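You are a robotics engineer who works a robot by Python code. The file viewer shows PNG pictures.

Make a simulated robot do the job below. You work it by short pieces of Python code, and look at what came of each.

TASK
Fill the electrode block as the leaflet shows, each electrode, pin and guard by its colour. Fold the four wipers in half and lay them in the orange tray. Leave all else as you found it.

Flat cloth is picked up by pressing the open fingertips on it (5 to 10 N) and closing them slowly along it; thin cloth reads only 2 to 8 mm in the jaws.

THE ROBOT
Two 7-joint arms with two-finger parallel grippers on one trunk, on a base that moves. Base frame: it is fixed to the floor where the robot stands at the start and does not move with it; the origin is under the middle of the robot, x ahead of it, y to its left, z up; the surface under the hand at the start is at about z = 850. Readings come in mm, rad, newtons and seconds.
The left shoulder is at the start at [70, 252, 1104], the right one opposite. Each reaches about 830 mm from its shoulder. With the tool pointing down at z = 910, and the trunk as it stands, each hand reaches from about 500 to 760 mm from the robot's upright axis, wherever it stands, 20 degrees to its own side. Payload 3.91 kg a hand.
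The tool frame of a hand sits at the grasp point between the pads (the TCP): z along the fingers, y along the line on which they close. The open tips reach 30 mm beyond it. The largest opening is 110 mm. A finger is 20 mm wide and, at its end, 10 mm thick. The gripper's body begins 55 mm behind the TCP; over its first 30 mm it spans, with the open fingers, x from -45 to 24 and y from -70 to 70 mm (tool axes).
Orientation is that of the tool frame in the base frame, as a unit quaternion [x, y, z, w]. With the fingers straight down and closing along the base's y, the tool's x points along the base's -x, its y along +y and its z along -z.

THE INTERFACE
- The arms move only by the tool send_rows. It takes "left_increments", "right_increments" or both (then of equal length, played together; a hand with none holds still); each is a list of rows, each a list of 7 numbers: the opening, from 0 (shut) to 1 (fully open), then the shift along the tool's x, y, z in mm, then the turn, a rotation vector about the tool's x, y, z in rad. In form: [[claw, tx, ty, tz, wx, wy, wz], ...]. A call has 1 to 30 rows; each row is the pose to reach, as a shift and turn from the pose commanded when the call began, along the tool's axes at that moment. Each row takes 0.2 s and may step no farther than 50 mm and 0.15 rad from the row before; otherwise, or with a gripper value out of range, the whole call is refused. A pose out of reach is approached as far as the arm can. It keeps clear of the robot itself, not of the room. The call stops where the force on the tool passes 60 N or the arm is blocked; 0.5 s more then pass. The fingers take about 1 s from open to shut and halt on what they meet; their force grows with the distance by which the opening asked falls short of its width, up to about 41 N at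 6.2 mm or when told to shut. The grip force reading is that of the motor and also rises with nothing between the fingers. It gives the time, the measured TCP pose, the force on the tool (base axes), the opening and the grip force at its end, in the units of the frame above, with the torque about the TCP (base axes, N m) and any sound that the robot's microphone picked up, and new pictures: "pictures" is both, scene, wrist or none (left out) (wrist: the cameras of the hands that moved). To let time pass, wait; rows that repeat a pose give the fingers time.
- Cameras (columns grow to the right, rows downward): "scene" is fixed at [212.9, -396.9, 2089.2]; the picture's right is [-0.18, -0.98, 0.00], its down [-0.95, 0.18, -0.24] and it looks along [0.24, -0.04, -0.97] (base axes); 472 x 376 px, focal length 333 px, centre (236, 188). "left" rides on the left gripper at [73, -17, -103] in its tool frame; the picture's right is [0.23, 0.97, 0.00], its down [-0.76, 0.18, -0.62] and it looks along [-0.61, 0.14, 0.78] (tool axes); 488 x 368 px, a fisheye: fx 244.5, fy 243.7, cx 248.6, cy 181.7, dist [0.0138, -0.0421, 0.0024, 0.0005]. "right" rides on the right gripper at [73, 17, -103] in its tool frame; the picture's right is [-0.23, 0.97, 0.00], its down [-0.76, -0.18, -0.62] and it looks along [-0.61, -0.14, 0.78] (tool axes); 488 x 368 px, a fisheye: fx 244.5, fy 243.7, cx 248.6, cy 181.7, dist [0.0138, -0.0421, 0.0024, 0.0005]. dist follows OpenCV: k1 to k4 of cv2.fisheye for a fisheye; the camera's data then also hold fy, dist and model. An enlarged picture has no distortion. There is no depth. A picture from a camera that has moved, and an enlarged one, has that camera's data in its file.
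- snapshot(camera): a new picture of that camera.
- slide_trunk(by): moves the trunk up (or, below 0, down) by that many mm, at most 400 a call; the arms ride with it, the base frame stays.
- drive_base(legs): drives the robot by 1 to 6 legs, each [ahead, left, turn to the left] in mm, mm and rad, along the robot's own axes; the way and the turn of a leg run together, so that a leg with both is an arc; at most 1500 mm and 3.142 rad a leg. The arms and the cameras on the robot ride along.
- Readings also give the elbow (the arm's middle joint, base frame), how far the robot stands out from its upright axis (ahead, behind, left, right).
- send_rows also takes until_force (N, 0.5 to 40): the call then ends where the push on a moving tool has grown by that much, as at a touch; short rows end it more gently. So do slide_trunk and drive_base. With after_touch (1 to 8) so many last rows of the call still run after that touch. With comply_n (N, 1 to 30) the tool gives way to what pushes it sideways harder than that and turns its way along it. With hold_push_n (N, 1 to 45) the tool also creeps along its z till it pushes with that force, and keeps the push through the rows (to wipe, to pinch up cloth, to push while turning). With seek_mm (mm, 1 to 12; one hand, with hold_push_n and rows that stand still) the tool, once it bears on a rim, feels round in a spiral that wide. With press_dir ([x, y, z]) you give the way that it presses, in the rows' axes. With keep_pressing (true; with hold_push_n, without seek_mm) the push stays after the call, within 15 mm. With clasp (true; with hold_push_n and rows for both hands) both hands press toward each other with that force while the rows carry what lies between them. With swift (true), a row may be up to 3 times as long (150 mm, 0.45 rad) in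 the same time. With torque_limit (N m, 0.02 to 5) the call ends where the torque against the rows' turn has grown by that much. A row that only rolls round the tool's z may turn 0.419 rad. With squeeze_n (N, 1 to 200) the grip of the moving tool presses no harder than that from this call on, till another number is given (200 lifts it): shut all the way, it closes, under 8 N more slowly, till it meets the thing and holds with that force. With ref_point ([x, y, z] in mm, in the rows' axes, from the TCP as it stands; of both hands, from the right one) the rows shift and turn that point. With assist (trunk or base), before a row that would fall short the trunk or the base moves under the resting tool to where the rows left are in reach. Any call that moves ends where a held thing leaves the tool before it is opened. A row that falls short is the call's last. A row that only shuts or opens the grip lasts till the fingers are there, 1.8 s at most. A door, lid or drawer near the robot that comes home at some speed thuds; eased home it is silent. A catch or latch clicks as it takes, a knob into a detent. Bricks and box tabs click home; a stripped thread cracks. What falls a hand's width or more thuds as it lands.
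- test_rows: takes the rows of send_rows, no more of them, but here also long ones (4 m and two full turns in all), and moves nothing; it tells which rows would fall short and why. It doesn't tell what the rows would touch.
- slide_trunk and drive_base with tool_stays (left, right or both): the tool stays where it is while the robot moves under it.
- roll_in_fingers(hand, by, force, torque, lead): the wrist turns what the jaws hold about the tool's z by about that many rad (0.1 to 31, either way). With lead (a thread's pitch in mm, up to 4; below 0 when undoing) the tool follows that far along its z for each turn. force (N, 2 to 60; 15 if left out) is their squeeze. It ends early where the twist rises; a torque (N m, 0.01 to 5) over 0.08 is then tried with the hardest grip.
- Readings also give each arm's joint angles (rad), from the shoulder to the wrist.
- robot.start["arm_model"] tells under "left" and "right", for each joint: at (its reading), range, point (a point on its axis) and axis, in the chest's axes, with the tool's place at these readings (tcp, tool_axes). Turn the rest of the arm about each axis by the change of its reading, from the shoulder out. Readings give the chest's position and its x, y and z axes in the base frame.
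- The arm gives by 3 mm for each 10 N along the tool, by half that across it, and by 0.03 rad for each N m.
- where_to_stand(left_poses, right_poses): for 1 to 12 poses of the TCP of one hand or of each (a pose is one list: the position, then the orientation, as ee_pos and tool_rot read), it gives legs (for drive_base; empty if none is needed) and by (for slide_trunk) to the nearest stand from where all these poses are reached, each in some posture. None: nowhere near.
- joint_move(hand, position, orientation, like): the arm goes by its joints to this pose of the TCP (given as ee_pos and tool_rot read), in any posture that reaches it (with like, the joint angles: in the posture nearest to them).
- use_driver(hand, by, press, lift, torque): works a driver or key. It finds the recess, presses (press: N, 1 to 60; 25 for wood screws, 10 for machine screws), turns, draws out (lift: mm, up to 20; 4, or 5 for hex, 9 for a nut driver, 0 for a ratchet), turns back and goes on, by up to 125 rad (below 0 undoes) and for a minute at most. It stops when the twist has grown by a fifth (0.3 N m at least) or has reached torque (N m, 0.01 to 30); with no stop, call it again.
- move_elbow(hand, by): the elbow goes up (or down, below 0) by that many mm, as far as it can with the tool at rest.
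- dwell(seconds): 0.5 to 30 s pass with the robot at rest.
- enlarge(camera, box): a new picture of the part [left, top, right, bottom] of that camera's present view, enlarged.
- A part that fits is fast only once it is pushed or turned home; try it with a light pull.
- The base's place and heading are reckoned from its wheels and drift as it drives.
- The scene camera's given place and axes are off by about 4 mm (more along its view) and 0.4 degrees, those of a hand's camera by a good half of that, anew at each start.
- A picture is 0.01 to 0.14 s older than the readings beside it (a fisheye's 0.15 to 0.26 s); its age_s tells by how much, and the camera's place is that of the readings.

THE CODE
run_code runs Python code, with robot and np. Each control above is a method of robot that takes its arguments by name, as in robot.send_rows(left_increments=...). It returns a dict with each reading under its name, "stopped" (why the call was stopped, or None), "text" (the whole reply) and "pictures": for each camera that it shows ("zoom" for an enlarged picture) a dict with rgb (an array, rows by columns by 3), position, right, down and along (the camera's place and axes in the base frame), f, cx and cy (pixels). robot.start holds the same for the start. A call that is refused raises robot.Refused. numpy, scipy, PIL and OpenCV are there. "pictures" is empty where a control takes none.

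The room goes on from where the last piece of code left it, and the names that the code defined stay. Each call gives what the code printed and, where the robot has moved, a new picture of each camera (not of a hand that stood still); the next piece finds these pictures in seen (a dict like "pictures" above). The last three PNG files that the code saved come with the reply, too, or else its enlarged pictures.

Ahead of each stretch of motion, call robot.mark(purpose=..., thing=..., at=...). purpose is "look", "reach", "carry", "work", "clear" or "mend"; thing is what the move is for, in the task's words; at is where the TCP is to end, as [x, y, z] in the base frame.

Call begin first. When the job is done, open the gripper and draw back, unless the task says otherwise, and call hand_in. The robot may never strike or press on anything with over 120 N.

Request:
begin()

```text
The code runs in /workdir/runs/start0.
time: 0.0
left_ee_pos: [431.9, -55.7, 1036.3]
left_tool_rot: [-0.004, 1.0, 0.002, 0.001]
left_ft_force: [0.0, 0.0, 0.0]
left_torque: [0.0, 0.0, 0.0]
left_finger_gap: 110.0
left_grasp_force: 0.0
left_joint angles: [2.321, 0.075, -1.47, 1.593, 1.808, -1.686, 1.55]
left_elbow: [393.9, 247.0, 1185.2]
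right_ee_pos: [225.5, -708.7, 1078.6]
right_tool_rot: [-0.003, 1.0, 0.002, 0.002]
right_ft_force: [0.0, 0.0, 0.0]
right_torque: [0.0, 0.0, 0.0]
right_finger_gap: 110.0
right_grasp_force: 0.0
right_joint angles: [1.215, 2.197, -0.834, 1.496, 2.042, -1.578, -0.524]
right_elbow: [-29.0, -534.8, 1252.1]
trunk travel left (down, up): [-368.0, 146.0]
robot x, y, heading: [1.8, 6.5, 0.001]
stands out: [480.0, 300.0, 320.0, 780.0]
chest position: [52.9, -0.0, 1113.6]
chest axes: [[0.8706, 0.0, -0.492], [0.0, 1.0, 0.0], [0.492, 0.0, 0.8706]]
at 0 s; pictures: scene, right, left
```

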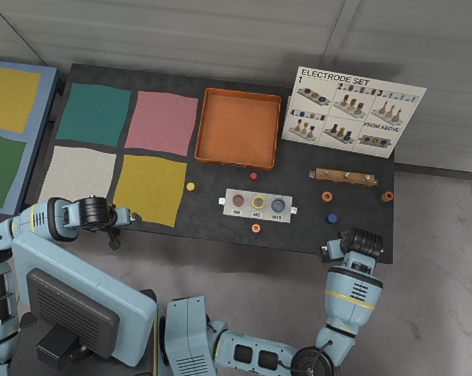

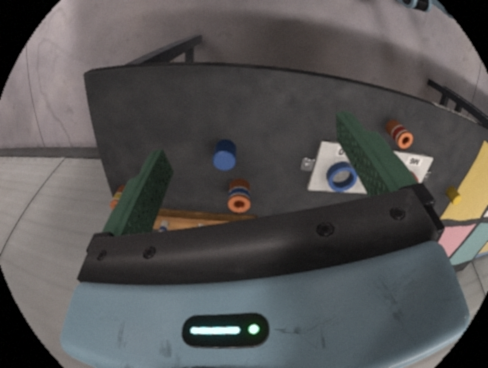

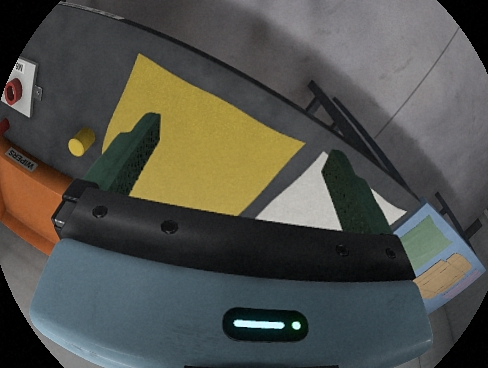

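```python
from PIL import Image
print(robot.start.keys())
print({k:(v if k!='rgb' else v.shape) for k,v in robot.start['pictures']['scene'].items()})
def zoom(cam,box,name):
    r=robot.enlarge(camera=cam,box=box)
    p=r['pictures']['zoom']
    Image.fromarray(p['rgb']).save(name)
    print({k:(v if k!='rgb' else v.shape) for k,v in p.items()})
    return p
z1=zoom('scene',[278,58,430,168],'z1.png')
z2=zoom('scene',[180,160,300,245],'z2.png')
z3=zoom('scene',[300,155,400,235],'z3.png')
```

```text
dict_keys(['stopped', 'text', 'time', 'left_ee_pos', 'left_tool_rot', 'left_ft_force', 'left_torque', 'left_finger_gap', 'left_grasp_force', 'left_joint angles', 'left_elbow', 'right_ee_pos', 'right_tool_rot', 'right_ft_force', 'right_torque', 'right_finger_gap', 'right_grasp_force', 'right_joint angles', 'right_elbow', 'trunk travel left (down, up)', 'robot x, y, heading', 'stands out', 'chest position', 'chest axes', 'pictures', 'arm_model'])
{'position': array([ 212.9, -396.9, 2089.2]), 'right': array([-0.1807, -0.9835,  0.    ]), 'down': array([-0.9538,  0.1752, -0.2439]), 'along': array([ 0.2399, -0.0441, -0.9698]), 'f': 333.2, 'cx': 236.0, 'cy': 188.0, 'age_s': 0.049, 'rgb': (376, 472, 3)}
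{'position': array([ 212.9, -396.9, 2089.2]), 'right': array([-0.1807, -0.9835,  0.    ]), 'down': array([-0.9538,  0.1752, -0.2439]), 'along': array([ 0.2399, -0.0441, -0.9698]), 'f': 1034.8, 'cx': -130.4, 'cy': 420.9, 'age_s': 0.049, 'rgb': (376, 472, 3)}
{'position': array([ 212.9, -396.9, 2089.2]), 'right': array([-0.1807, -0.9835,  0.    ]), 'down': array([-0.9538,  0.1752, -0.2439]), 'along': array([ 0.2399, -0.0441, -0.9698]), 'f': 1310.7, 'cx': 220.3, 'cy': 131.0, 'age_s': 0.049, 'rgb': (376, 472, 3)}
{'position': array([ 212.9, -396.9, 2089.2]), 'right': array([-0.1807, -0.9835,  0.    ]), 'down': array([-0.9538,  0.1752, -0.2439]), 'along': array([ 0.2399, -0.0441, -0.9698]), 'f': 1566.2, 'cx': -299.8, 'cy': 155.1, 'age_s': 0.049, 'rgb': (376, 472, 3)}
at 0 s; pictures: z1.png, z2.png, z3.png
```

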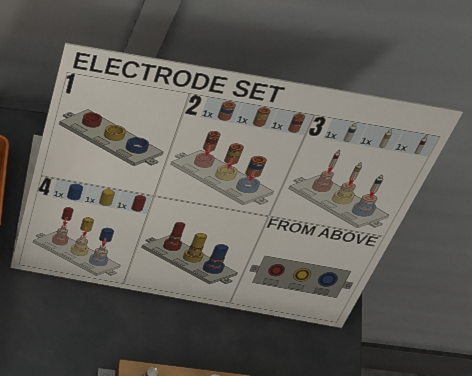

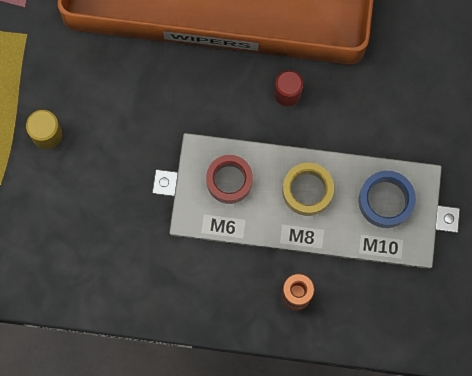

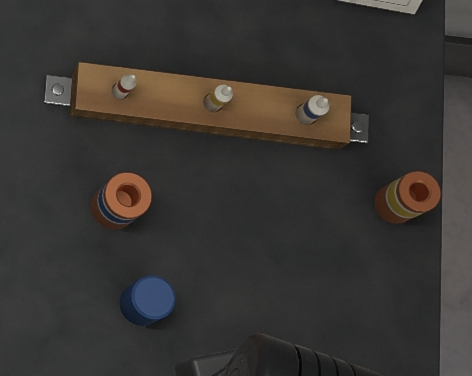

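```python
z1=zoom('scene',[330,80,392,130],'z1.png')
z2=zoom('scene',[368,85,428,135],'z2.png')
z3=zoom('scene',[280,108,360,160],'z3.png')
```

```text
{'position': array([ 212.9, -396.9, 2089.2]), 'right': array([-0.1807, -0.9835,  0.    ]), 'down': array([-0.9538,  0.1752, -0.2439]), 'along': array([ 0.2399, -0.0441, -0.9698]), 'f': 2505.9, 'cx': -704.0, 'cy': 812.2, 'age_s': 0.049, 'rgb': (376, 472, 3)}
{'position': array([ 212.9, -396.9, 2089.2]), 'right': array([-0.1807, -0.9835,  0.    ]), 'down': array([-0.9538,  0.1752, -0.2439]), 'along': array([ 0.2399, -0.0441, -0.9698]), 'f': 2505.9, 'cx': -982.2, 'cy': 774.6, 'age_s': 0.049, 'rgb': (376, 472, 3)}
{'position': array([ 212.9, -396.9, 2089.2]), 'right': array([-0.1807, -0.9835,  0.    ]), 'down': array([-0.9538,  0.1752, -0.2439]), 'along': array([ 0.2399, -0.0441, -0.9698]), 'f': 1966.1, 'cx': -259.6, 'cy': 506.6, 'age_s': 0.049, 'rgb': (376, 472, 3)}
at 0 s; pictures: z1.png, z2.png, z3.png
```

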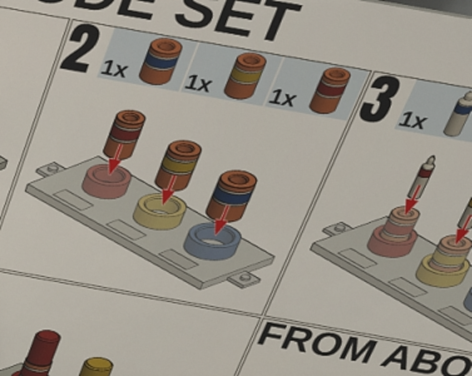

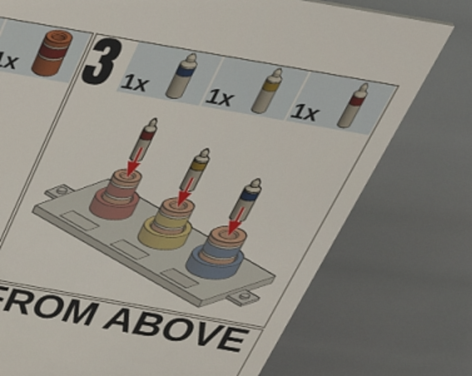

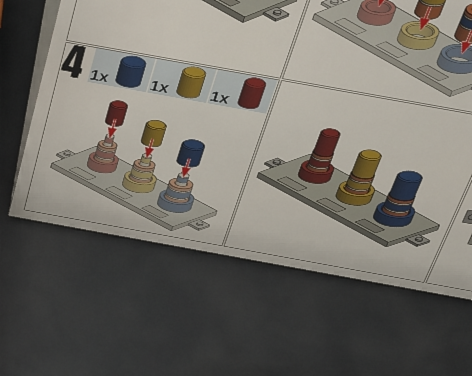

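```python
z1=zoom('scene',[30,60,215,235],'z1.png')
z2=zoom('scene',[180,75,300,180],'z2.png')
z3=zoom('scene',[0,50,120,230],'z3.png')
print(robot.start['arm_model'])
```

```text
{'position': array([ 212.9, -396.9, 2089.2]), 'right': array([-0.1807, -0.9835,  0.    ]), 'down': array([-0.9538,  0.1752, -0.2439]), 'along': array([ 0.2399, -0.0441, -0.9698]), 'f': 716.0, 'cx': 479.9, 'cy': 275.0, 'age_s': 0.049, 'rgb': (376, 472, 3)}
{'position': array([ 212.9, -396.9, 2089.2]), 'right': array([-0.1807, -0.9835,  0.    ]), 'down': array([-0.9538,  0.1752, -0.2439]), 'along': array([ 0.2399, -0.0441, -0.9698]), 'f': 1193.3, 'cx': 221.7, 'cy': 404.6, 'age_s': 0.049, 'rgb': (376, 472, 3)}
{'position': array([ 212.9, -396.9, 2089.2]), 'right': array([-0.1807, -0.9835,  0.    ]), 'down': array([-0.9538,  0.1752, -0.2439]), 'along': array([ 0.2399, -0.0441, -0.9698]), 'f': 696.1, 'cx': 493.0, 'cy': 288.3, 'age_s': 0.049, 'rgb': (376, 472, 3)}
{'left': {'at': [2.32164, 0.07522, -1.46904, 1.59366, 1.80834, -1.68599, 1.55038], 'range': [[-1.15192, 2.96706], [-0.40143, 2.56563], [-2.56563, 2.56563], [0.03491, 2.51327], [-2.86234, 2.86234], [-2.00713, 2.00713], [-3.00197, 3.00197]], 'point': [[20.0, 182.0, 0.0], [20.0, 252.0, 0.0], [92.8, 259.5, 67.9], [262.2, 247.2, 230.2], [281.0, 151.1, 261.4], [274.4, -56.4, 284.3], [301.6, -56.2, 236.5]], 'axis': [[0.0, -1.0, 0.0], [-0.6823, 0.0, 0.7311], [-0.729, -0.0751, -0.6804], [0.6844, -0.1012, -0.7221], [0.0313, 0.9935, -0.1096], [-0.869, -0.0271, -0.494], [-0.4941, -0.0043, 0.8694]], 'slides': [False, False, False, False, False, False, False], 'tcp': [368.3, -55.6, 119.2], 'tool_axes': [[-0.8694, -0.0067, -0.4941], [-0.0079, 1.0, 0.0004], [0.4941, 0.0043, -0.8694]]}, 'right': {'at': [1.21527, 2.19754, -0.83409, 1.4954, 2.04151, -1.57848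, -0.52273], 'range': [[-1.15192, 2.96706], [-0.40143, 2.56563], [-2.56563, 2.56563], [0.03491, 2.51327], [-2.86234, 2.86234], [-2.00713, 2.00713], [-3.00197, 3.00197]], 'point': [[20.0, -182.0, 0.0], [20.0, -252.0, 0.0], [-34.9, -332.9, 20.4], [-139.1, -534.6, 80.6], [-83.4, -606.4, 128.5], [73.8, -709.7, 219.4], [101.0, -709.4, 171.6]], 'axis': [[0.0, -1.0, 0.0], [-0.3481, 0.0, -0.9374], [-0.5499, -0.8099, 0.2042], [-0.2522, 0.3941, 0.8838], [0.7526, -0.4943, 0.4351], [-0.4278, -0.8693, -0.2476], [0.4948, 0.004, -0.869]], 'slides': [False, False, False, False, False, False, False], 'tcp': [167.8, -708.9, 54.3], 'tool_axes': [[-0.869, -0.0058, -0.4948], [-0.007, 1.0, 0.0006], [0.4948, 0.004, -0.869]]}}
at 0 s; pictures: z1.png, z2.png, z3.png
```

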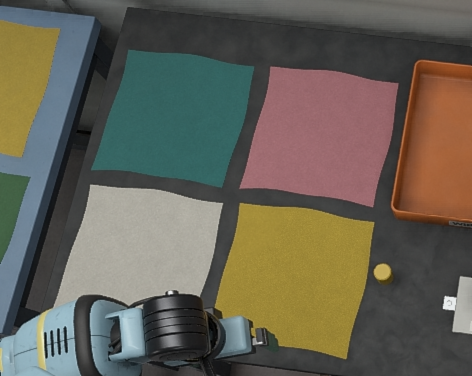

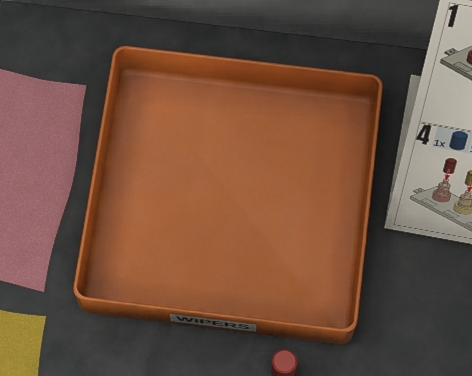

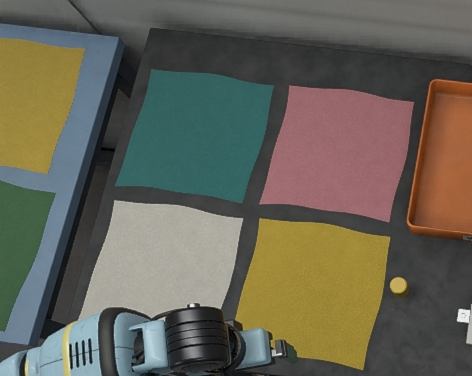

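```python
import cv2
from scipy.spatial.transform import Rotation as R
np.set_printoptions(precision=1,suppress=True,linewidth=150)
def ray(p,u,v):
    if 'dist' in p and p.get('dist') is not None and len(p.get('dist'))>0:
        K=np.array([[p['f'],0,p['cx']],[0,p.get('fy',p['f']),p['cy']],[0,0,1.]])
        q=cv2.fisheye.undistortPoints(np.array([[[u,v]]],float),K,np.array(p['dist'],float))[0,0]
        x,y=q
    else:
        x=(u-p['cx'])/p['f']; y=(v-p['cy'])/p['f']
    d=np.array(p['right'])*x+np.array(p['down'])*y+np.array(p['along'])
    return np.array(p['position'],float),d/np.linalg.norm(d)
def onz(p,u,v,z):
    o,d=ray(p,u,v); return o+d*(z-o[2])/d[2]
def proj(p,X):
    X=np.atleast_2d(np.array(X,float))-np.array(p['position'])
    c=np.stack([X@np.array(p['right']),X@np.array(p['down']),X@np.array(p['along'])],1)
    if 'dist' in p and p.get('dist') is not None and len(p.get('dist'))>0:
        r=np.hypot(c[:,0],c[:,1]); th=np.arctan2(r,c[:,2]); k=p['dist']
        td=th*(1+k[0]*th**2+k[1]*th**4+k[2]*th**6+k[3]*th**8)
        return np.stack([p['cx']+p['f']*td*c[:,0]/r,p['cy']+p.get('fy',p['f'])*td*c[:,1]/r],1)
    return np.stack([p['cx']+p['f']*c[:,0]/c[:,2],p['cy']+p['f']*c[:,1]/c[:,2]],1)
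def tri(obs):
    A=np.zeros((3,3));b=np.zeros(3)
    for p,u,v in obs:
        o,d=ray(p,u,v);M=np.eye(3)-np.outer(d,d);A+=M;b+=M@o
    X=np.linalg.solve(A,b)
    res=[np.linalg.norm(np.cross(X-ray(p,u,v)[0],ray(p,u,v)[1])) for p,u,v in obs]
    return X,res
S0=robot.start['pictures']
print({k:(v if k!='rgb' else v.shape) for k,v in S0['right'].items()})
for n,(u,v) in dict(tabTL=(72,64),tabTR=(394,100),tabBR=(394,262),teal=(95,115),pink=(162,123),white=(75,180),yel=(150,190),tray=(238,128),red=(238,201),yelS=(258,203),blue=(278,206)).items():
    print(n,onz(S0['scene'],u,v,850))
zr1=zoom('right',[190,120,280,230],'z1.png')
zr2=zoom('right',[290,100,450,220],'z2.png')
zl=zoom('left',[380,190,488,320],'z3.png')
```

```text
{'position': array([ 152.1, -692.5, 1182. ]), 'right': array([0.2, 1. , 0. ]), 'down': array([ 0.8, -0.2,  0.6]), 'along': array([ 0.6, -0.1, -0.8]), 'f': 244.5, 'cx': 248.6, 'cy': 181.7, 'fy': 243.7, 'dist': array([ 0., -0.,  0.,  0.]), 'model': 'fisheye', 'age_s': 0.257, 'rgb': (368, 488, 3)}
tabTL [1176.9  131.4  850. ]
tabTR [  768.8 -1158.9   850. ]
tabBR [ 143.2 -967.6  850. ]
teal [923.3  54.4 850. ]
pink [ 839.2 -208.6  850. ]
white [663.  151.9 850. ]
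yel [ 571.2 -128.   850. ]
tray [ 762.4 -506.   850. ]
red [ 468.  -451.5  850. ]
yelS [ 446.7 -524.7  850. ]
blue [ 421.7 -596.8  850. ]
{'position': array([ 152.1, -692.5, 1182. ]), 'right': array([0.2, 1. , 0. ]), 'down': array([ 0.8, -0.2,  0.6]), 'along': array([ 0.6, -0.1, -0.8]), 'f': 1042.1, 'cx': 305.1, 'cy': 274.6, 'age_s': 0.257, 'rgb': (488, 488, 3)}
{'position': array([ 152.1, -692.5, 1182. ]), 'right': array([0.2, 1. , 0. ]), 'down': array([ 0.8, -0.2,  0.6]), 'along': array([ 0.6, -0.1, -0.8]), 'f': 486.4, 'cx': -83.5, 'cy': 308.5, 'age_s': 0.257, 'rgb': (488, 488, 3)}
{'position': array([ 359.1,  -73.2, 1138.6]), 'right': array([-0.2,  1. ,  0. ]), 'down': array([0.8, 0.2, 0.6]), 'along': array([ 0.6,  0.1, -0.8]), 'f': 231.6, 'cx': -8.9, 'cy': -8.9, 'age_s': 0.189, 'rgb': (488, 488, 3)}
at 0 s; pictures: z1.png, z2.png, z3.png
```

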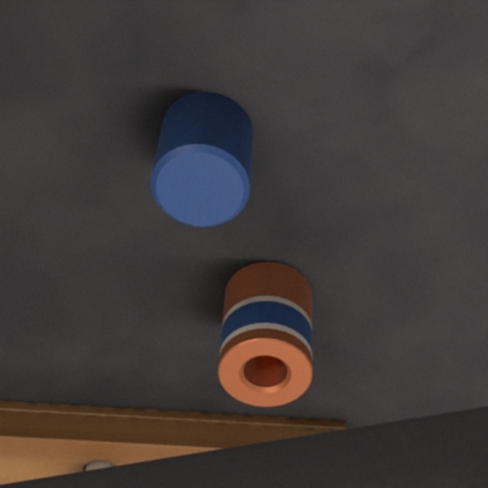

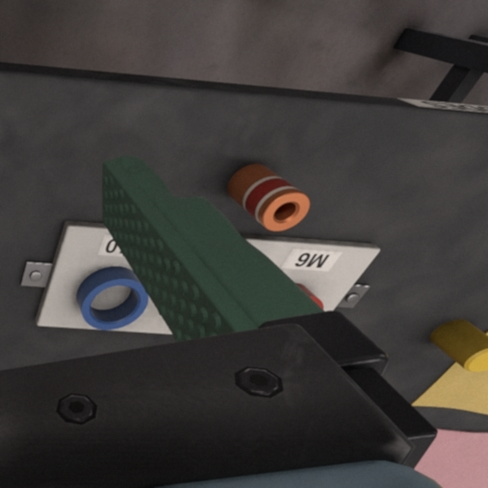

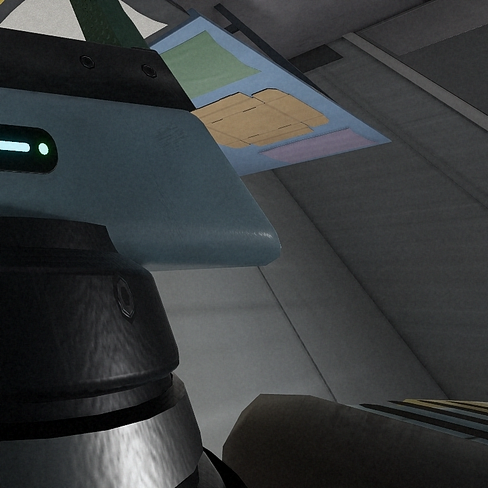

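```python
def zoomc(cam,u,v,w,name=None,up=2):
    h=w*(376/472 if cam=='scene' else 1)
    r=robot.enlarge(camera=cam,box=[u-w/2,v-h/2,u+w/2,v+h/2])
    p=r['pictures']['zoom']
    if name:
        im=Image.fromarray(p['rgb']); im=im.resize((im.width*up,im.height*up),Image.BICUBIC); im.save(name)
    return p
zA=zoomc('scene',258,204,80,'z1.png')
zB=zoomc('scene',331,198,70,'z2.png')
zC=zoomc('scene',362,187,70,'z3.png')
```

```text
at 0 s; pictures: z1.png, z2.png, z3.png
```

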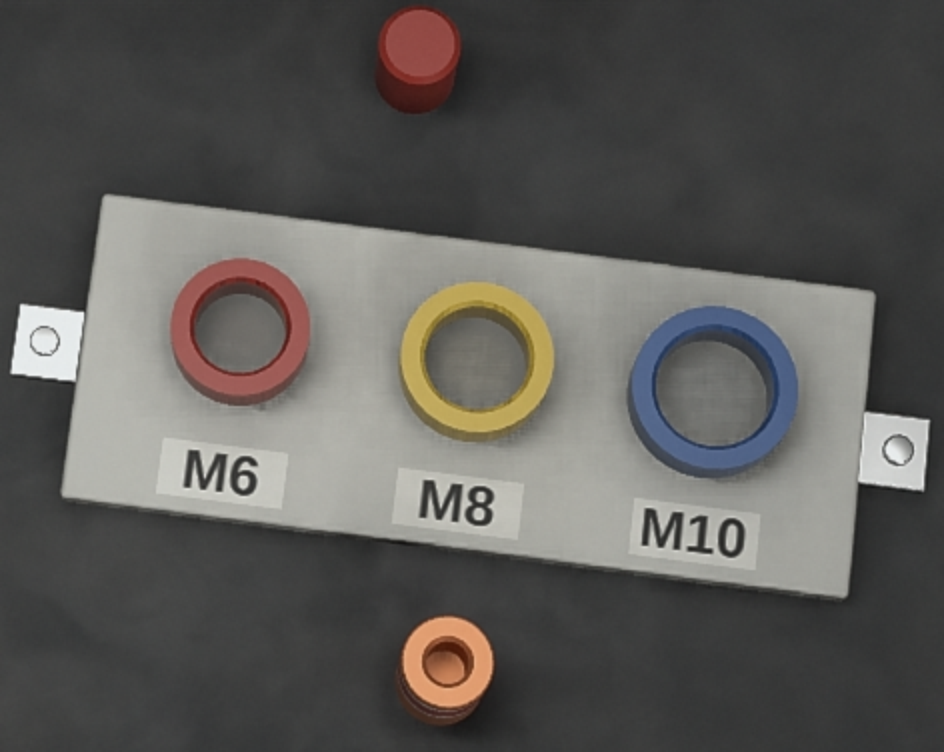

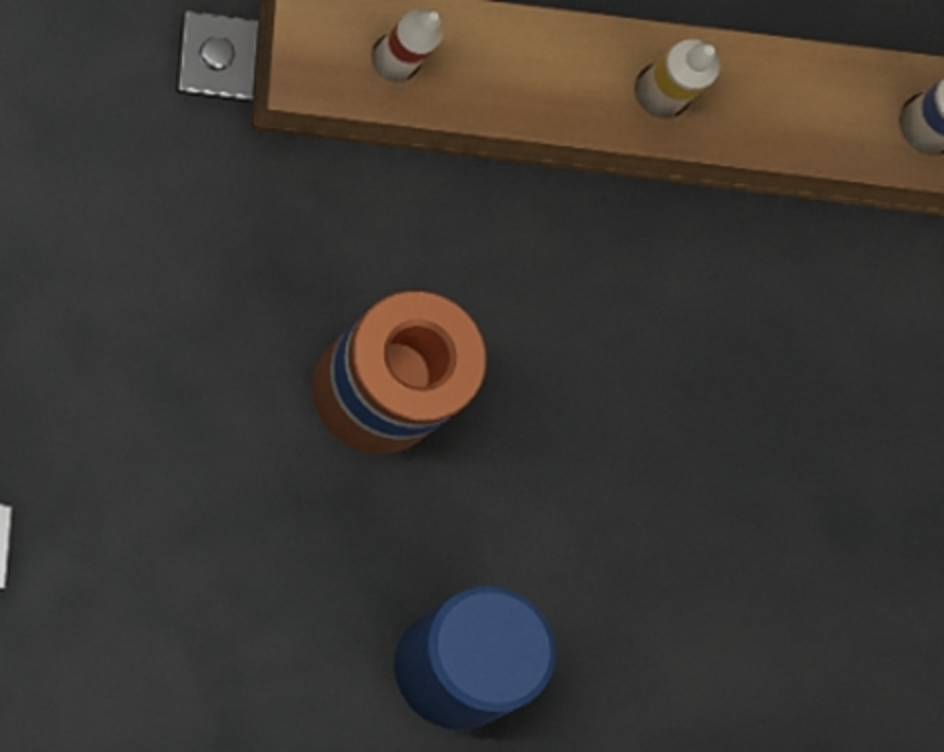

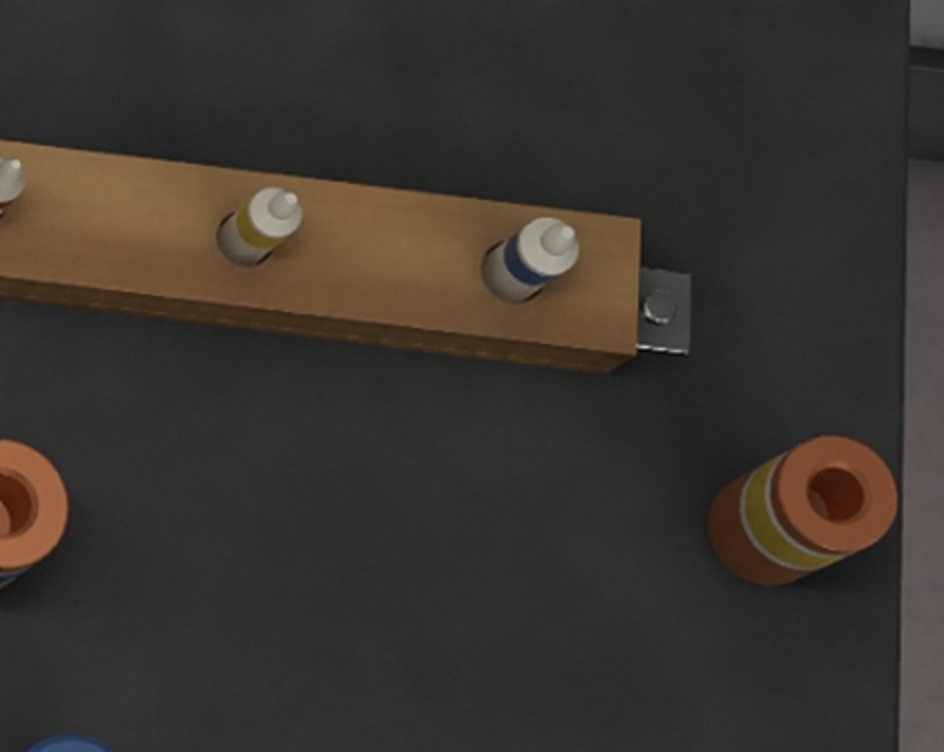

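```python
print('blueE',tri([(zB,210,178),(zr1,265.5,371.5)]))
print('blueG',tri([(zB,246,324.5),(zr1,200.5,185)]))
print('redE',tri([(zA,224,331),(zr2,285.5,211)]))
print('blueS',tri([(zA,357,193.5),(zr2,114,305)]))
print('screwR',tri([(zA,449,225),(zr2,35,274)]))
print('screwL',tri([(zA,22,170.5),(zr2,355,296)]))
print('plateNR',tri([(zA,424,299),(zr2,65,221)]))
print('plateFR',tri([(zA,437,146),(zr2,37,325)]))
print('plateNL',tri([(zA,31,248),(zr2,381,247)]))
def dia(p,u0,v0,u1,v1,z): return np.linalg.norm(onz(p,u0/2,v0/2,z)-onz(p,u1/2,v1/2,z))
print('blueE d',dia(zB,353,356,487,356,900),'bore',dia(zB,385,356,456,356,900))
print('blueG d',dia(zB,428,650,555,650,890))
print('redE d',dia(zA,402,662,494,662,900),dia(zA,422,662,474,662,900))
print('yelE d',dia(zC,776,494,897,494,900),dia(zC,806,494,866,494,900))
print('redG',dia(zA,378,45,461,45,890))
print('sockets',dia(zA,171,328,311,328,875),dia(zA,190,328,292,328,875),dia(zA,401,356,554,356,875),dia(zA,420,356,535,356,875),dia(zA,630,386,798,386,875),dia(zA,651,386,779,386,875))
print('pins',dia(zB,397,33,441,33,910),dia(zC,250,212,302,212,910),dia(zC,517,248,578,248,910))
```

```text
blueE (array([ 414.7, -769.1,  901.1]), [np.float64(3.249337141758782), np.float64(3.249337141758951)])
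blueG (array([ 334.3, -771.3,  892.4]), [np.float64(3.0667626386292577), np.float64(3.066762638629353)])
redE (array([ 347.6, -493.8,  901.1]), [np.float64(0.7743144780536542), np.float64(0.7743144780537692)])
blueS (array([ 419. , -593.3,  882.3]), [np.float64(1.3771819943291284), np.float64(1.377181994329064)])
screwR (array([ 392. , -649.3,  860. ]), [np.float64(2.1073609694228796), np.float64(2.1073609694227096)])
screwL (array([ 475.3, -389.3,  859.8]), [np.float64(2.0895637259432696), np.float64(2.089563725943329)])
plateNR (array([ 348.7, -623.7,  860.2]), [np.float64(1.8211945661084552), np.float64(1.8211945661084092)])
plateFR (array([ 442.9, -652.2,  864.4]), [np.float64(2.0889024155721443), np.float64(2.0889024155723703)])
plateNL (array([ 425. , -386.9,  861.9]), [np.float64(1.4312827222554474), np.float64(1.4312827222555597)])
blueE d 36.354174856039556 bore 19.26228667745381
blueG d 34.18555083222979
redE d 27.87365201403759 15.754672877499498
yelE d 32.845919803296965 16.28723296031239
redG 26.36937268740652
sockets 44.22604580829178 32.22183337461252 48.247023275179174 36.26410246173599 52.87663839663166 40.28696258790985
pins 12.053450732418927 14.22016990836907 16.64745372891394
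at 0 s; pictures: none, as the robot has not moved
```

```python
zD=zoomc('scene',191,187,70,'z1.png')
zE=zoomc('scene',130,150,200,'z2.png')
zF=zoomc('scene',238,128,120,'z3.png')
P={}
P['redE']=onz(zA,224,331,900);P['blueE']=onz(zB,210,178,900);P['yelE']=onz(zC,418,247,900)
P['redG']=onz(zA,210,22,892);P['blueG']=onz(zB,246,324.5,892)
P['redS']=onz(zA,120.5,163,880);P['yelS']=onz(zA,238.5,178,880);P['blueS']=onz(zA,357,193.5,880)
P['redP']=onz(zB,209.5,16.5,910);P['yelP']=onz(zC,138,106,910);P['blueP']=onz(zC,274,124,910)
P['yelG']=onz(S0['scene'],190.7,186.5,892)
d=P['redS']-P['blueS'];TH=np.arctan2(d[1],d[0])-np.pi/2;print(np.degrees(TH))
A=np.array([np.cos(TH),np.sin(TH),0]);B=np.array([-np.sin(TH),np.cos(TH),0]);Z=np.array([0,0,1.])
def ab(p): return np.array([p@A,p@B,p[2]])
def xy(a,b,z): return A*a+B*b+Z*z
for k,v in P.items(): print(k,v,ab(v))
def qdown(yaw,tilt=0):
    return (R.from_euler('z',yaw)*R.from_euler('y',-tilt)*R.from_quat([0,1,0,0]))
def pose(p,r): return list(map(float,p))+list(map(float,r.as_quat()))
q=qdown(TH)
for names in (['redE','blueE','yelE','redS','blueS','redP','blueP','redG','blueG'],['redE','blueE','yelE','redS','blueS','redP','blueP','redG','blueG','yelG']):
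    r=robot.where_to_stand(right_poses=[pose(P[n]+Z*20,q) for n in names]);print(r['text'])
r=robot.where_to_stand(right_poses=[pose(xy(980,-500,880),q)]);print(r['text'])
r=robot.where_to_stand(right_poses=[pose(xy(880,-250,880),q)]);print(r['text'])
```

```text
-17.921513179043696
redE [ 348.4 -494.3  900. ] [ 483.6 -363.2  900. ]
blueE [ 415.3 -772.9  900. ] [ 633.  -607.6  900. ]
yelE [ 377.1 -996.2  900. ] [ 665.4 -831.8  900. ]
redG [ 543.3 -524.5  892. ] [ 678.3 -331.9  892. ]
blueG [ 334.8 -774.6  892. ] [ 556.9 -634.   892. ]
redS [ 466.2 -452.6  880. ] [ 582.8 -287.1  880. ]
yelS [ 443.3 -523.7  880. ] [ 583.  -361.9  880. ]
blueS [ 420.2 -594.8  880. ] [ 582.8 -436.6  880. ]
redP [ 501.7 -791.8  910. ] [ 721. -599.  910.]
yelP [ 479.6 -863.5  910. ] [ 722.  -674.1  910. ]
blueP [ 456.2 -933.9  910. ] [ 721.5 -748.2  910. ]
yelG [ 545.1 -287.1  892. ] [ 607.  -105.5  892. ]
legs: [[75.0, -300.0, 0.0]]
by: 100.0
legs: [[75.0, -300.0, 0.0]]
by: 100.0
legs: [[300.0, -225.0, 0.0], [0.0, 0.0, 0.262]]
by: 100.0
legs: [[225.0, -75.0, 0.0]]
by: 0.0
at 0 s; pictures: scene, z1.png, z2.png, z3.png
```

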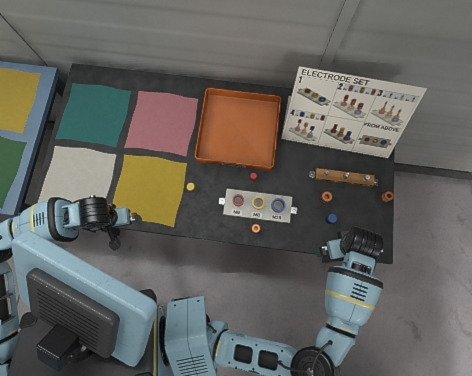

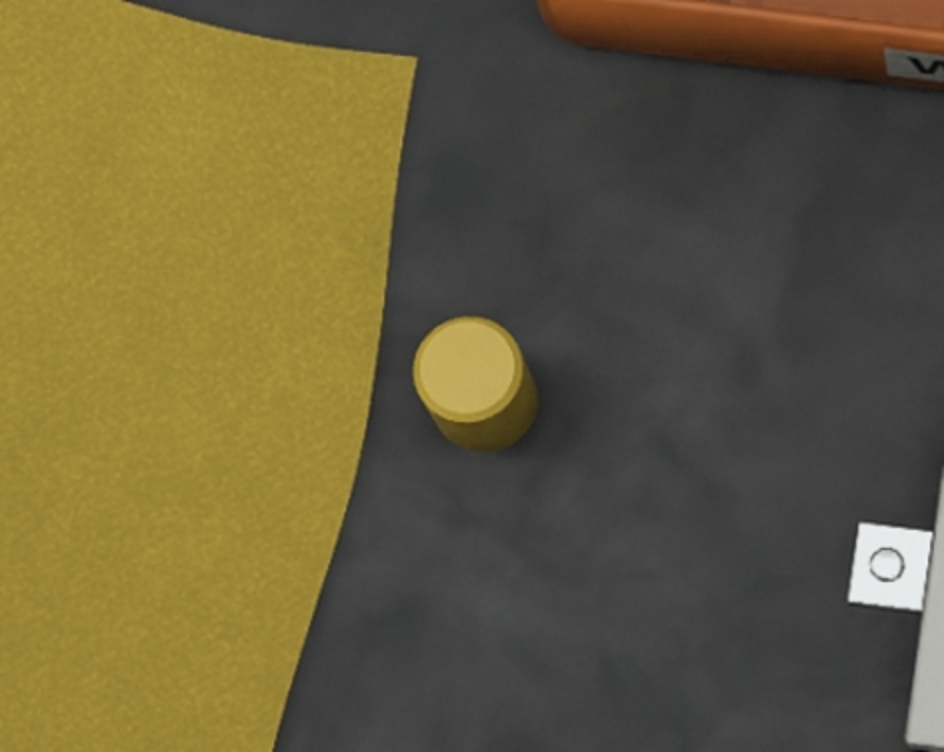

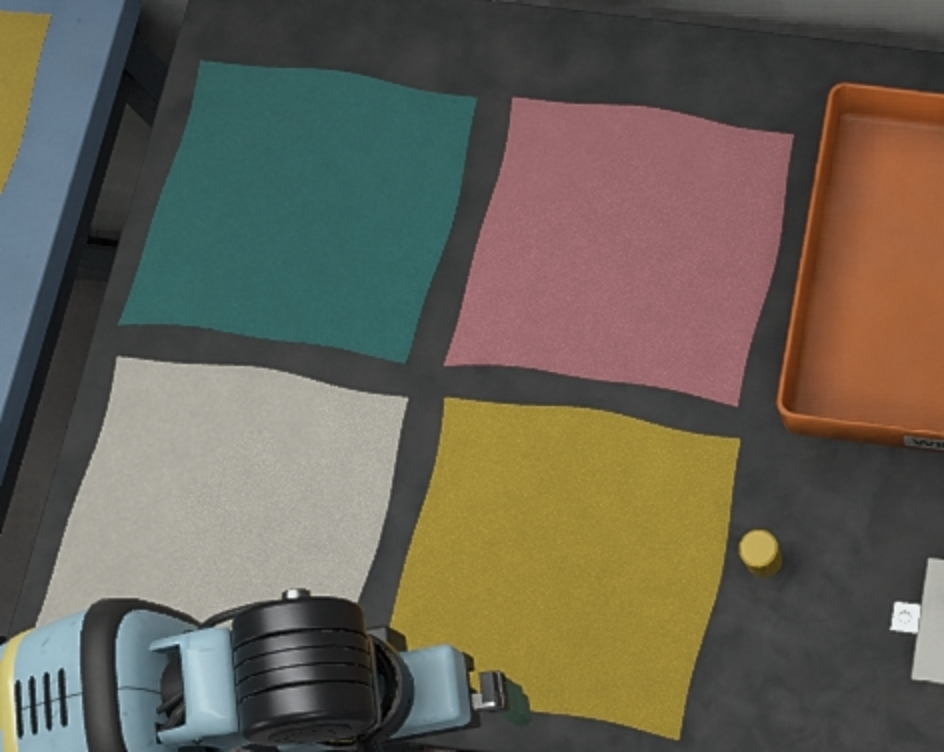

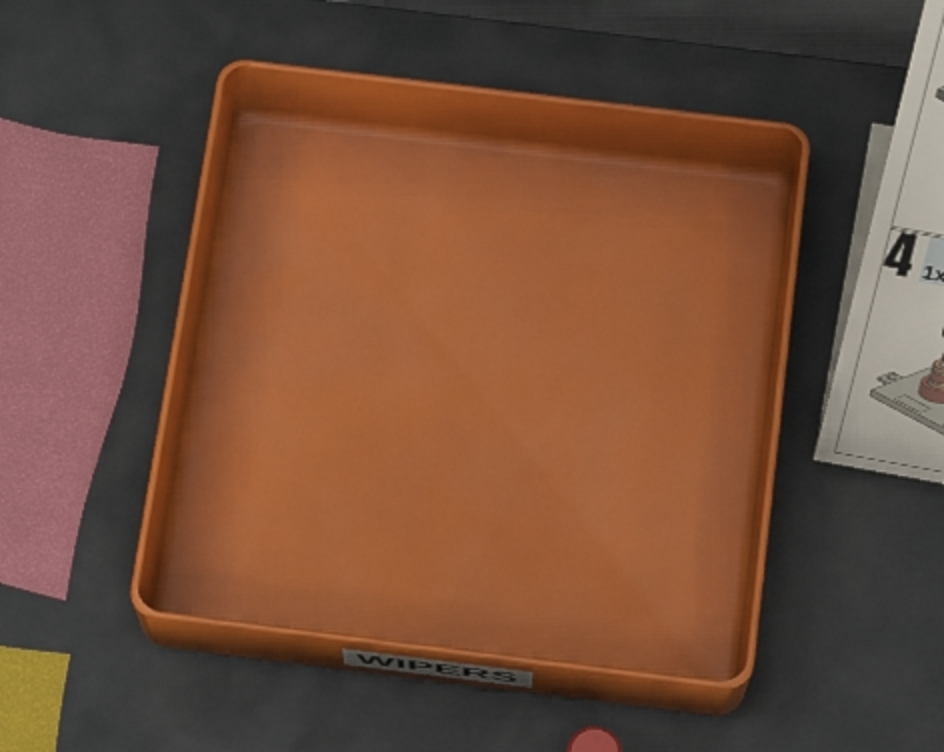

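```python
C={'teal':[(201,61),(476,98),(407,362),(119,324)],'pink':[(513,98),(794,135),(738,406),(444,365)],'white':[(118,357),(408,397)],'yel':[(445,398),(740,438),(680,740)]}
for k,v in C.items(): print(k,[ab(onz(zE,u/2,w/2,851))[:2] for u,w in v])
print('tray rim',[ab(onz(zF,u/2,w/2,895))[:2] for u,w in [(222,58),(812,126),(750,688),(129,610)]])
print('tray bottom near',[ab(onz(zF,u/2,w/2,850))[:2] for u,w in [(160,643),(720,714)]])
for z in (880,890,900,910):print(z,'rim near',[ab(onz(zF,u/2,w/2,z))[:2] for u,w in [(150,616),(730,690)]])
print('floor far',[ab(onz(zF,u/2,w/2,853))[:2] for u,w in [(240,118),(785,180)]])
print('table',[ab(onz(S0['scene'],u,v,850))[:2] for u,v in [(72,64),(394,262),(200,240)]])
print('leaflet',[ab(onz(S0['scene'],u,v,850))[:2] for u,v in [(282,138),(388,157)]])
AM=robot.start['arm_model']
def fk_chest(hand,q):
    m=AM[hand];Rm=np.eye(3);t=np.zeros(3);pts=[]
    for i in range(7):
        ax=np.array(m['axis'][i]);ax=ax/np.linalg.norm(ax);p=np.array(m['point'][i])
        pts.append(Rm@p+t)
        Ri=R.from_rotvec(ax*(q[i]-m['at'][i])).as_matrix()
        t=t+Rm@(p-Ri@p);Rm=Rm@Ri
    return Rm@np.array(m['tcp'])+t,Rm@np.array(m['tool_axes']).T,pts
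st=robot.start
Cc=np.array(st['chest axes']).T;cp=np.array(st['chest position'])
for h in ('left','right'):
    p,Rm,pts=fk_chest(h,st[h+'_joint angles']);print(Cc@p+cp,[Cc@x+cp for x in pts])
print(robot.start['text'])
```

```text
teal [array([990.1, 461.4]), array([986.2, 213.4]), array([737.1, 219.8]), array([738.8, 468. ])]
pink [array([990.4, 181.3]), array([987.2, -68.5]), array([734.9, -61.7]), array([738.5, 188.5])]
white [array([709.8, 461.1]), array([706.8, 212.2])]
yel [array([710. , 181.5]), array([707.5, -68. ]), array([454.3, -62.7])]
tray rim [array([1017.4, -100.7]), array([1018.5, -401.8]), array([ 718.8, -401.6]), array([ 718.9, -101.5])]
tray bottom near [array([ 718.7, -111.7]), array([ 718.4, -391.6])]
880 rim near [array([ 722.1, -109.5]), array([ 721.5, -393.2])]
890 rim near [array([ 718.9, -111.2]), array([ 718.2, -392.6])]
900 rim near [array([ 715.6, -112.9]), array([ 715. , -391.9])]
910 rim near [array([ 712.3, -114.5]), array([ 711.7, -391.2])]
floor far [array([1008.4, -108. ]), array([1010.1, -394.1])]
table [array([1079.3,  487.2]), array([ 434. , -876.6]), array([ 420.2, -165.6])]
leaflet [array([ 861.4, -426.3]), array([ 836.2, -846.7])]
[ 432.4  -55.5 1035.7] [array([  70.3,  182. , 1103.8]), array([  70.3,  252. , 1103.8]), array([ 167.1,  259.5, 1127. ]), array([ 394.5,  247.1, 1184.8]), array([ 426.3,  151. , 1202.6]), array([ 432. ,  -56.5, 1225.6]), array([ 432.1,  -56.2, 1170.6])]
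[ 226.1 -708.6 1078. ] [array([  70.3, -182. , 1103.8]), array([  70.3, -252. , 1103.8]), array([  32.6, -332.9, 1148.5]), array([ -28.4, -534.7, 1252.1]), array([  43.7, -606.4, 1266.3]), array([ 225.4, -709.6, 1268. ]), array([ 225.6, -709.2, 1213. ])]
time: 0.0
left_ee_pos: [431.9, -55.7, 1036.3]
left_tool_rot: [-0.004, 1.0, 0.002, 0.001]
left_ft_force: [0.0, 0.0, 0.0]
left_torque: [0.0, 0.0, 0.0]
left_finger_gap: 110.0
left_grasp_force: 0.0
left_joint angles: [2.321, 0.075, -1.47, 1.593, 1.808, -1.686, 1.55]
left_elbow: [393.9, 247.0, 1185.2]
right_ee_pos: [225.5, -708.7, 1078.6]
right_tool_rot: [-0.003, 1.0, 0.002, 0.002]
right_ft_force: [0.0, 0.0, 0.0]
right_torque: [0.0, 0.0, 0.0]
right_finger_gap: 110.0
right_grasp_force: 0.0
right_joint angles: [1.215, 2.197, -0.834, 1.496, 2.042, -1.578, -0.524]
right_elbow: [-29.0, -534.8, 1252.1]
trunk travel left (down, up): [-368.0, 146.0]
robot x, y, heading: [1.8, 6.5, 0.001]
stands out: [480.0, 300.0, 320.0, 780.0]
chest position: [52.9, -0.0, 1113.6]
chest axes: [[0.8706, 0.0, -0.492], [0.0, 1.0, 0.0], [0.492, 0.0, 0.8706]]
at 0 s; pictures: none, as the robot has not moved
```

```python
za=zoomc('right',170,55,130,'z1.png');zb=zoomc('right',425,60,125,'z2.png')
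zc=zoom('scene',[0,200,260,376],'z3.png')
for n,p,u,v in [('Rfoot',S0['right'],200,38),('Mfoot',S0['right'],430,82),('Lfoot',S0['left'],312,82)]:
    print(n,ab(onz(p,u,v,30)))
print(tri([(S0['right'],430,82),(S0['left'],312,82)]))
```

```text
Traceback (most recent call last):
  File "code9", line 1, in <module>
    za=zoomc('right',170,55,130,'z1.png');zb=zoomc('right',425,60,125,'z2.png')
  File "code5", line 3, in zoomc
    r=robot.enlarge(camera=cam,box=[u-w/2,v-h/2,u+w/2,v+h/2])
Refused: -10.0 is not a number from 0 to 368
at 0 s; pictures: none, as the robot has not moved
```

```python
za=zoomc('right',170,66,130,'z1.png');zb=zoomc('right',425,63,125,'z2.png')
zc=zoomc('left',340,125,150,'z3.png')
for n,p,u,v in [('Rfoot',S0['right'],200,38),('Mfoot',S0['right'],430,82),('Lfoot',S0['left'],312,82)]:
    print(n,ab(onz(p,u,v,30)))
```

```text
Rfoot [ 466.2 -817.1   30. ]
Mfoot [458.7 441.9  30. ]
Lfoot [458.6 448.8  30. ]
at 0 s; pictures: z1.png, z2.png, z3.png
```

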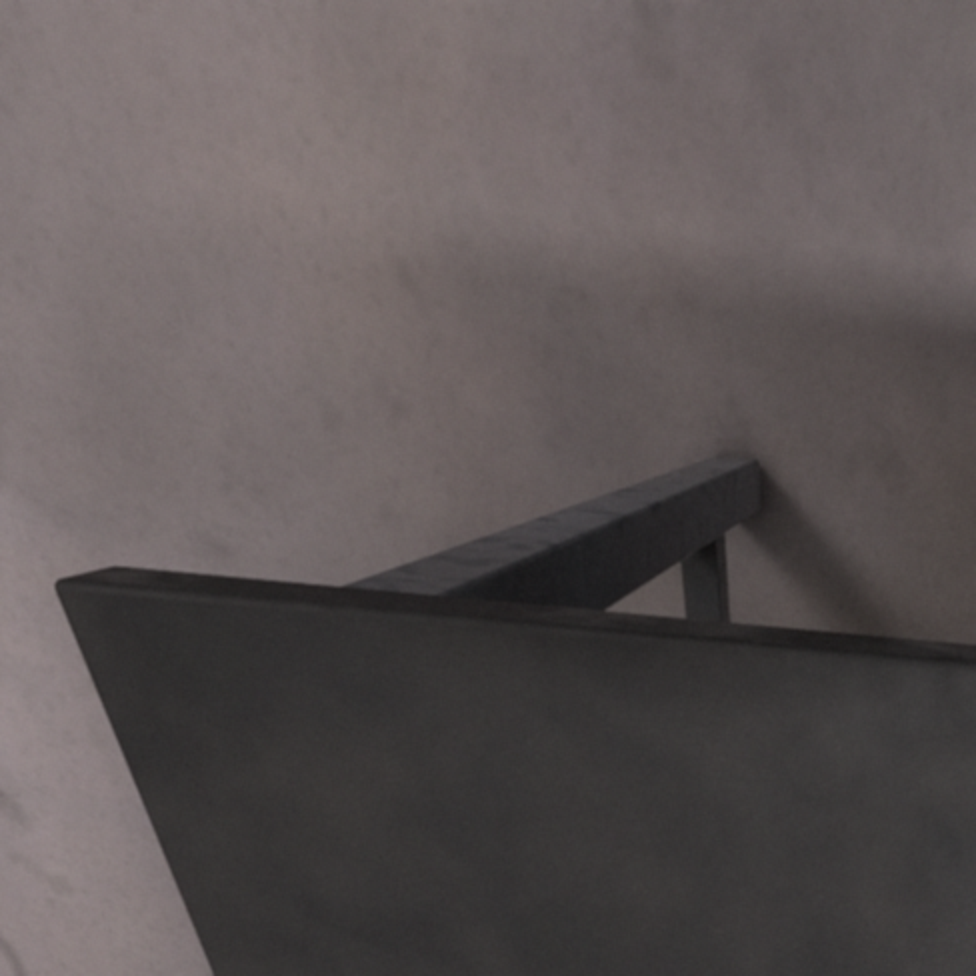

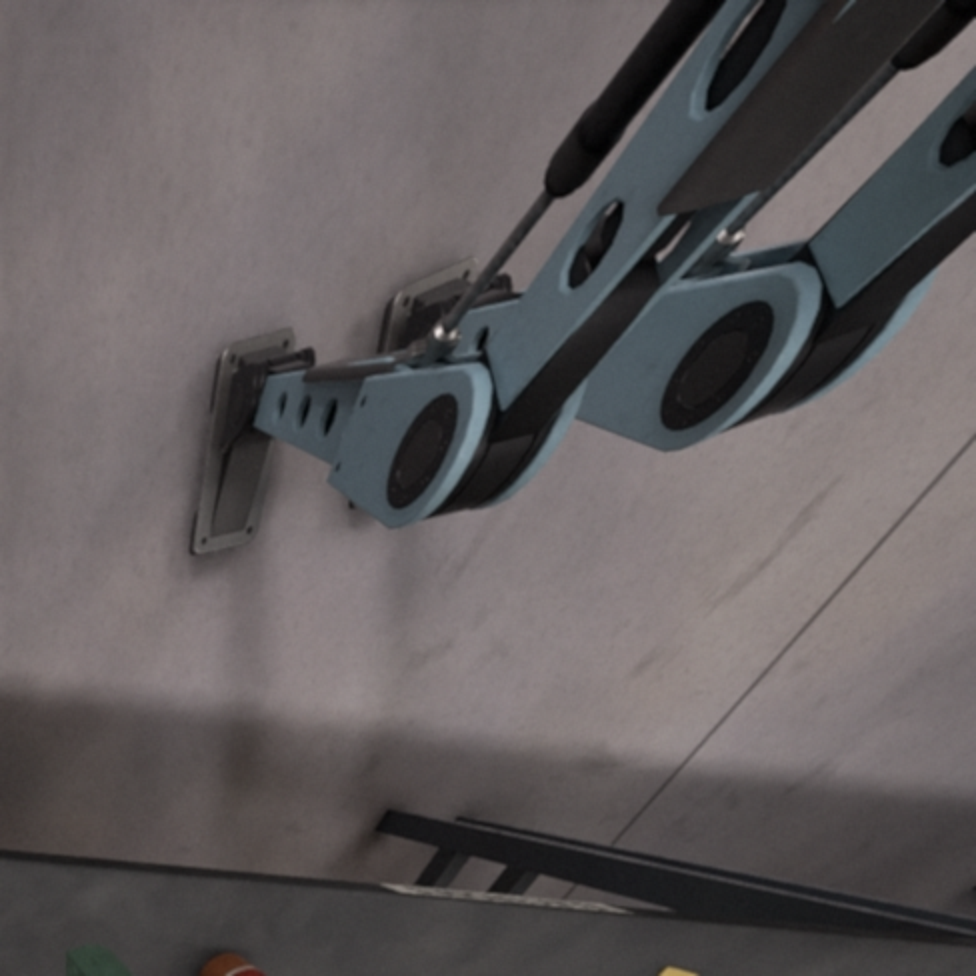

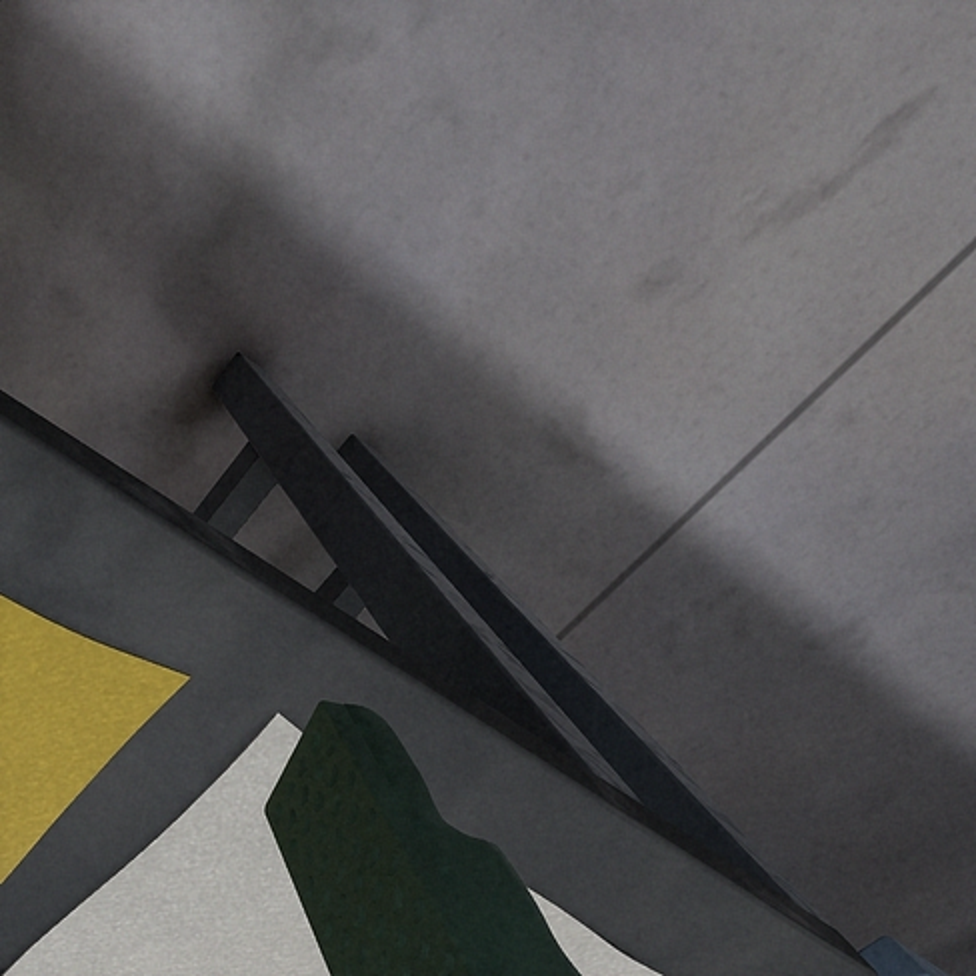

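```python
ST=dict(robot.start)
def cur(h):
    return np.array(ST[h+'_ee_pos'],float),R.from_quat(ST[h+'_tool_rot'])
def row(h,p,r,g,base=None):
    p0,r0=base if base is not None else cur(h)
    return [float(g)]+list(map(float,r0.inv().apply(np.array(p)-p0)))+list(map(float,(r0.inv()*r).as_rotvec()))
t=robot.test_rows(right_increments=[row('right',[500,-300,905],qdown(0),1)]);print(t)
t=robot.test_rows(right_increments=[row('right',[330,-150,905],qdown(0),1)]);print(t['text'])
t=robot.test_rows(right_increments=[row('right',[800,-250,905],qdown(0),1)]);print(t['text'])
```

```text
{'stopped': None, 'text': 'every row is in reach', 'every row is in reach': '', 'pictures': {}}
right hand would fall short: row 1 (row 1: joint 4 at its end (1 is at the shoulder); short by 233.0 mm and 0.0 rad; another posture of the arm reaches the last pose; with assist the robot looks for a place from which the rows are in reach)
right hand would fall short: row 1 (row 1: joint 2 at its end (1 is at the shoulder); short by 174.0 mm and 0.0 rad; no clear posture reaches the last pose from here; it does with the base 200.0 mm ahead and 0.0 to the left; with assist the robot looks for a place from which the rows are in reach)
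at 0 s; pictures: scene
```

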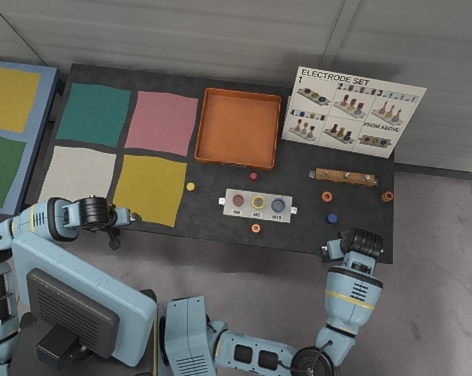

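```python
import time
t0=time.time()
def tst(h,pts,rs=None):
    rows=[row(h,p,(rs[i] if rs is not None else qdown(0)),1) for i,p in enumerate(pts)]
    return robot.test_rows(**{h+'_increments':rows})['text']
ys=list(range(200,-751,-100))
print('    ',ys)
for x in range(750,299,-50):
    s=''
    for y in ys:
        tx=tst('right',[[480,-500,1000],[520,-300,960],[x,y,960],[x,y,905]])
        s+=('  ok ' if 'every' in tx else ('  p  ' if 'another posture' in tx else '  -  '))
    print(x,s)
print(time.time()-t0)
```

```text
[200, 100, 0, -100, -200, -300, -400, -500, -600, -700]
750   -    -    -    -    -    -    -    -    -    -  
700   -    -    -    -    p    p    -    -    -    -  
650   -    -    -    p    p    ok   ok   ok   -    -  
600   -    -    p    p    p    ok   ok   ok   ok   -  
550   -    -    -    p    ok   ok   ok   ok   ok   -  
500   -    -    -    -    ok   ok   ok   ok   ok   ok 
450   -    -    -    -    ok   ok   ok   ok   ok   ok 
400   -    -    -    -    ok   ok   ok   ok   ok   ok 
350   -    -    -    p    ok   ok   ok   ok   ok   ok 
300   -    p    p    p    -    -    ok   ok   ok   ok 
20.249823570251465
at 0 s; pictures: scene
```

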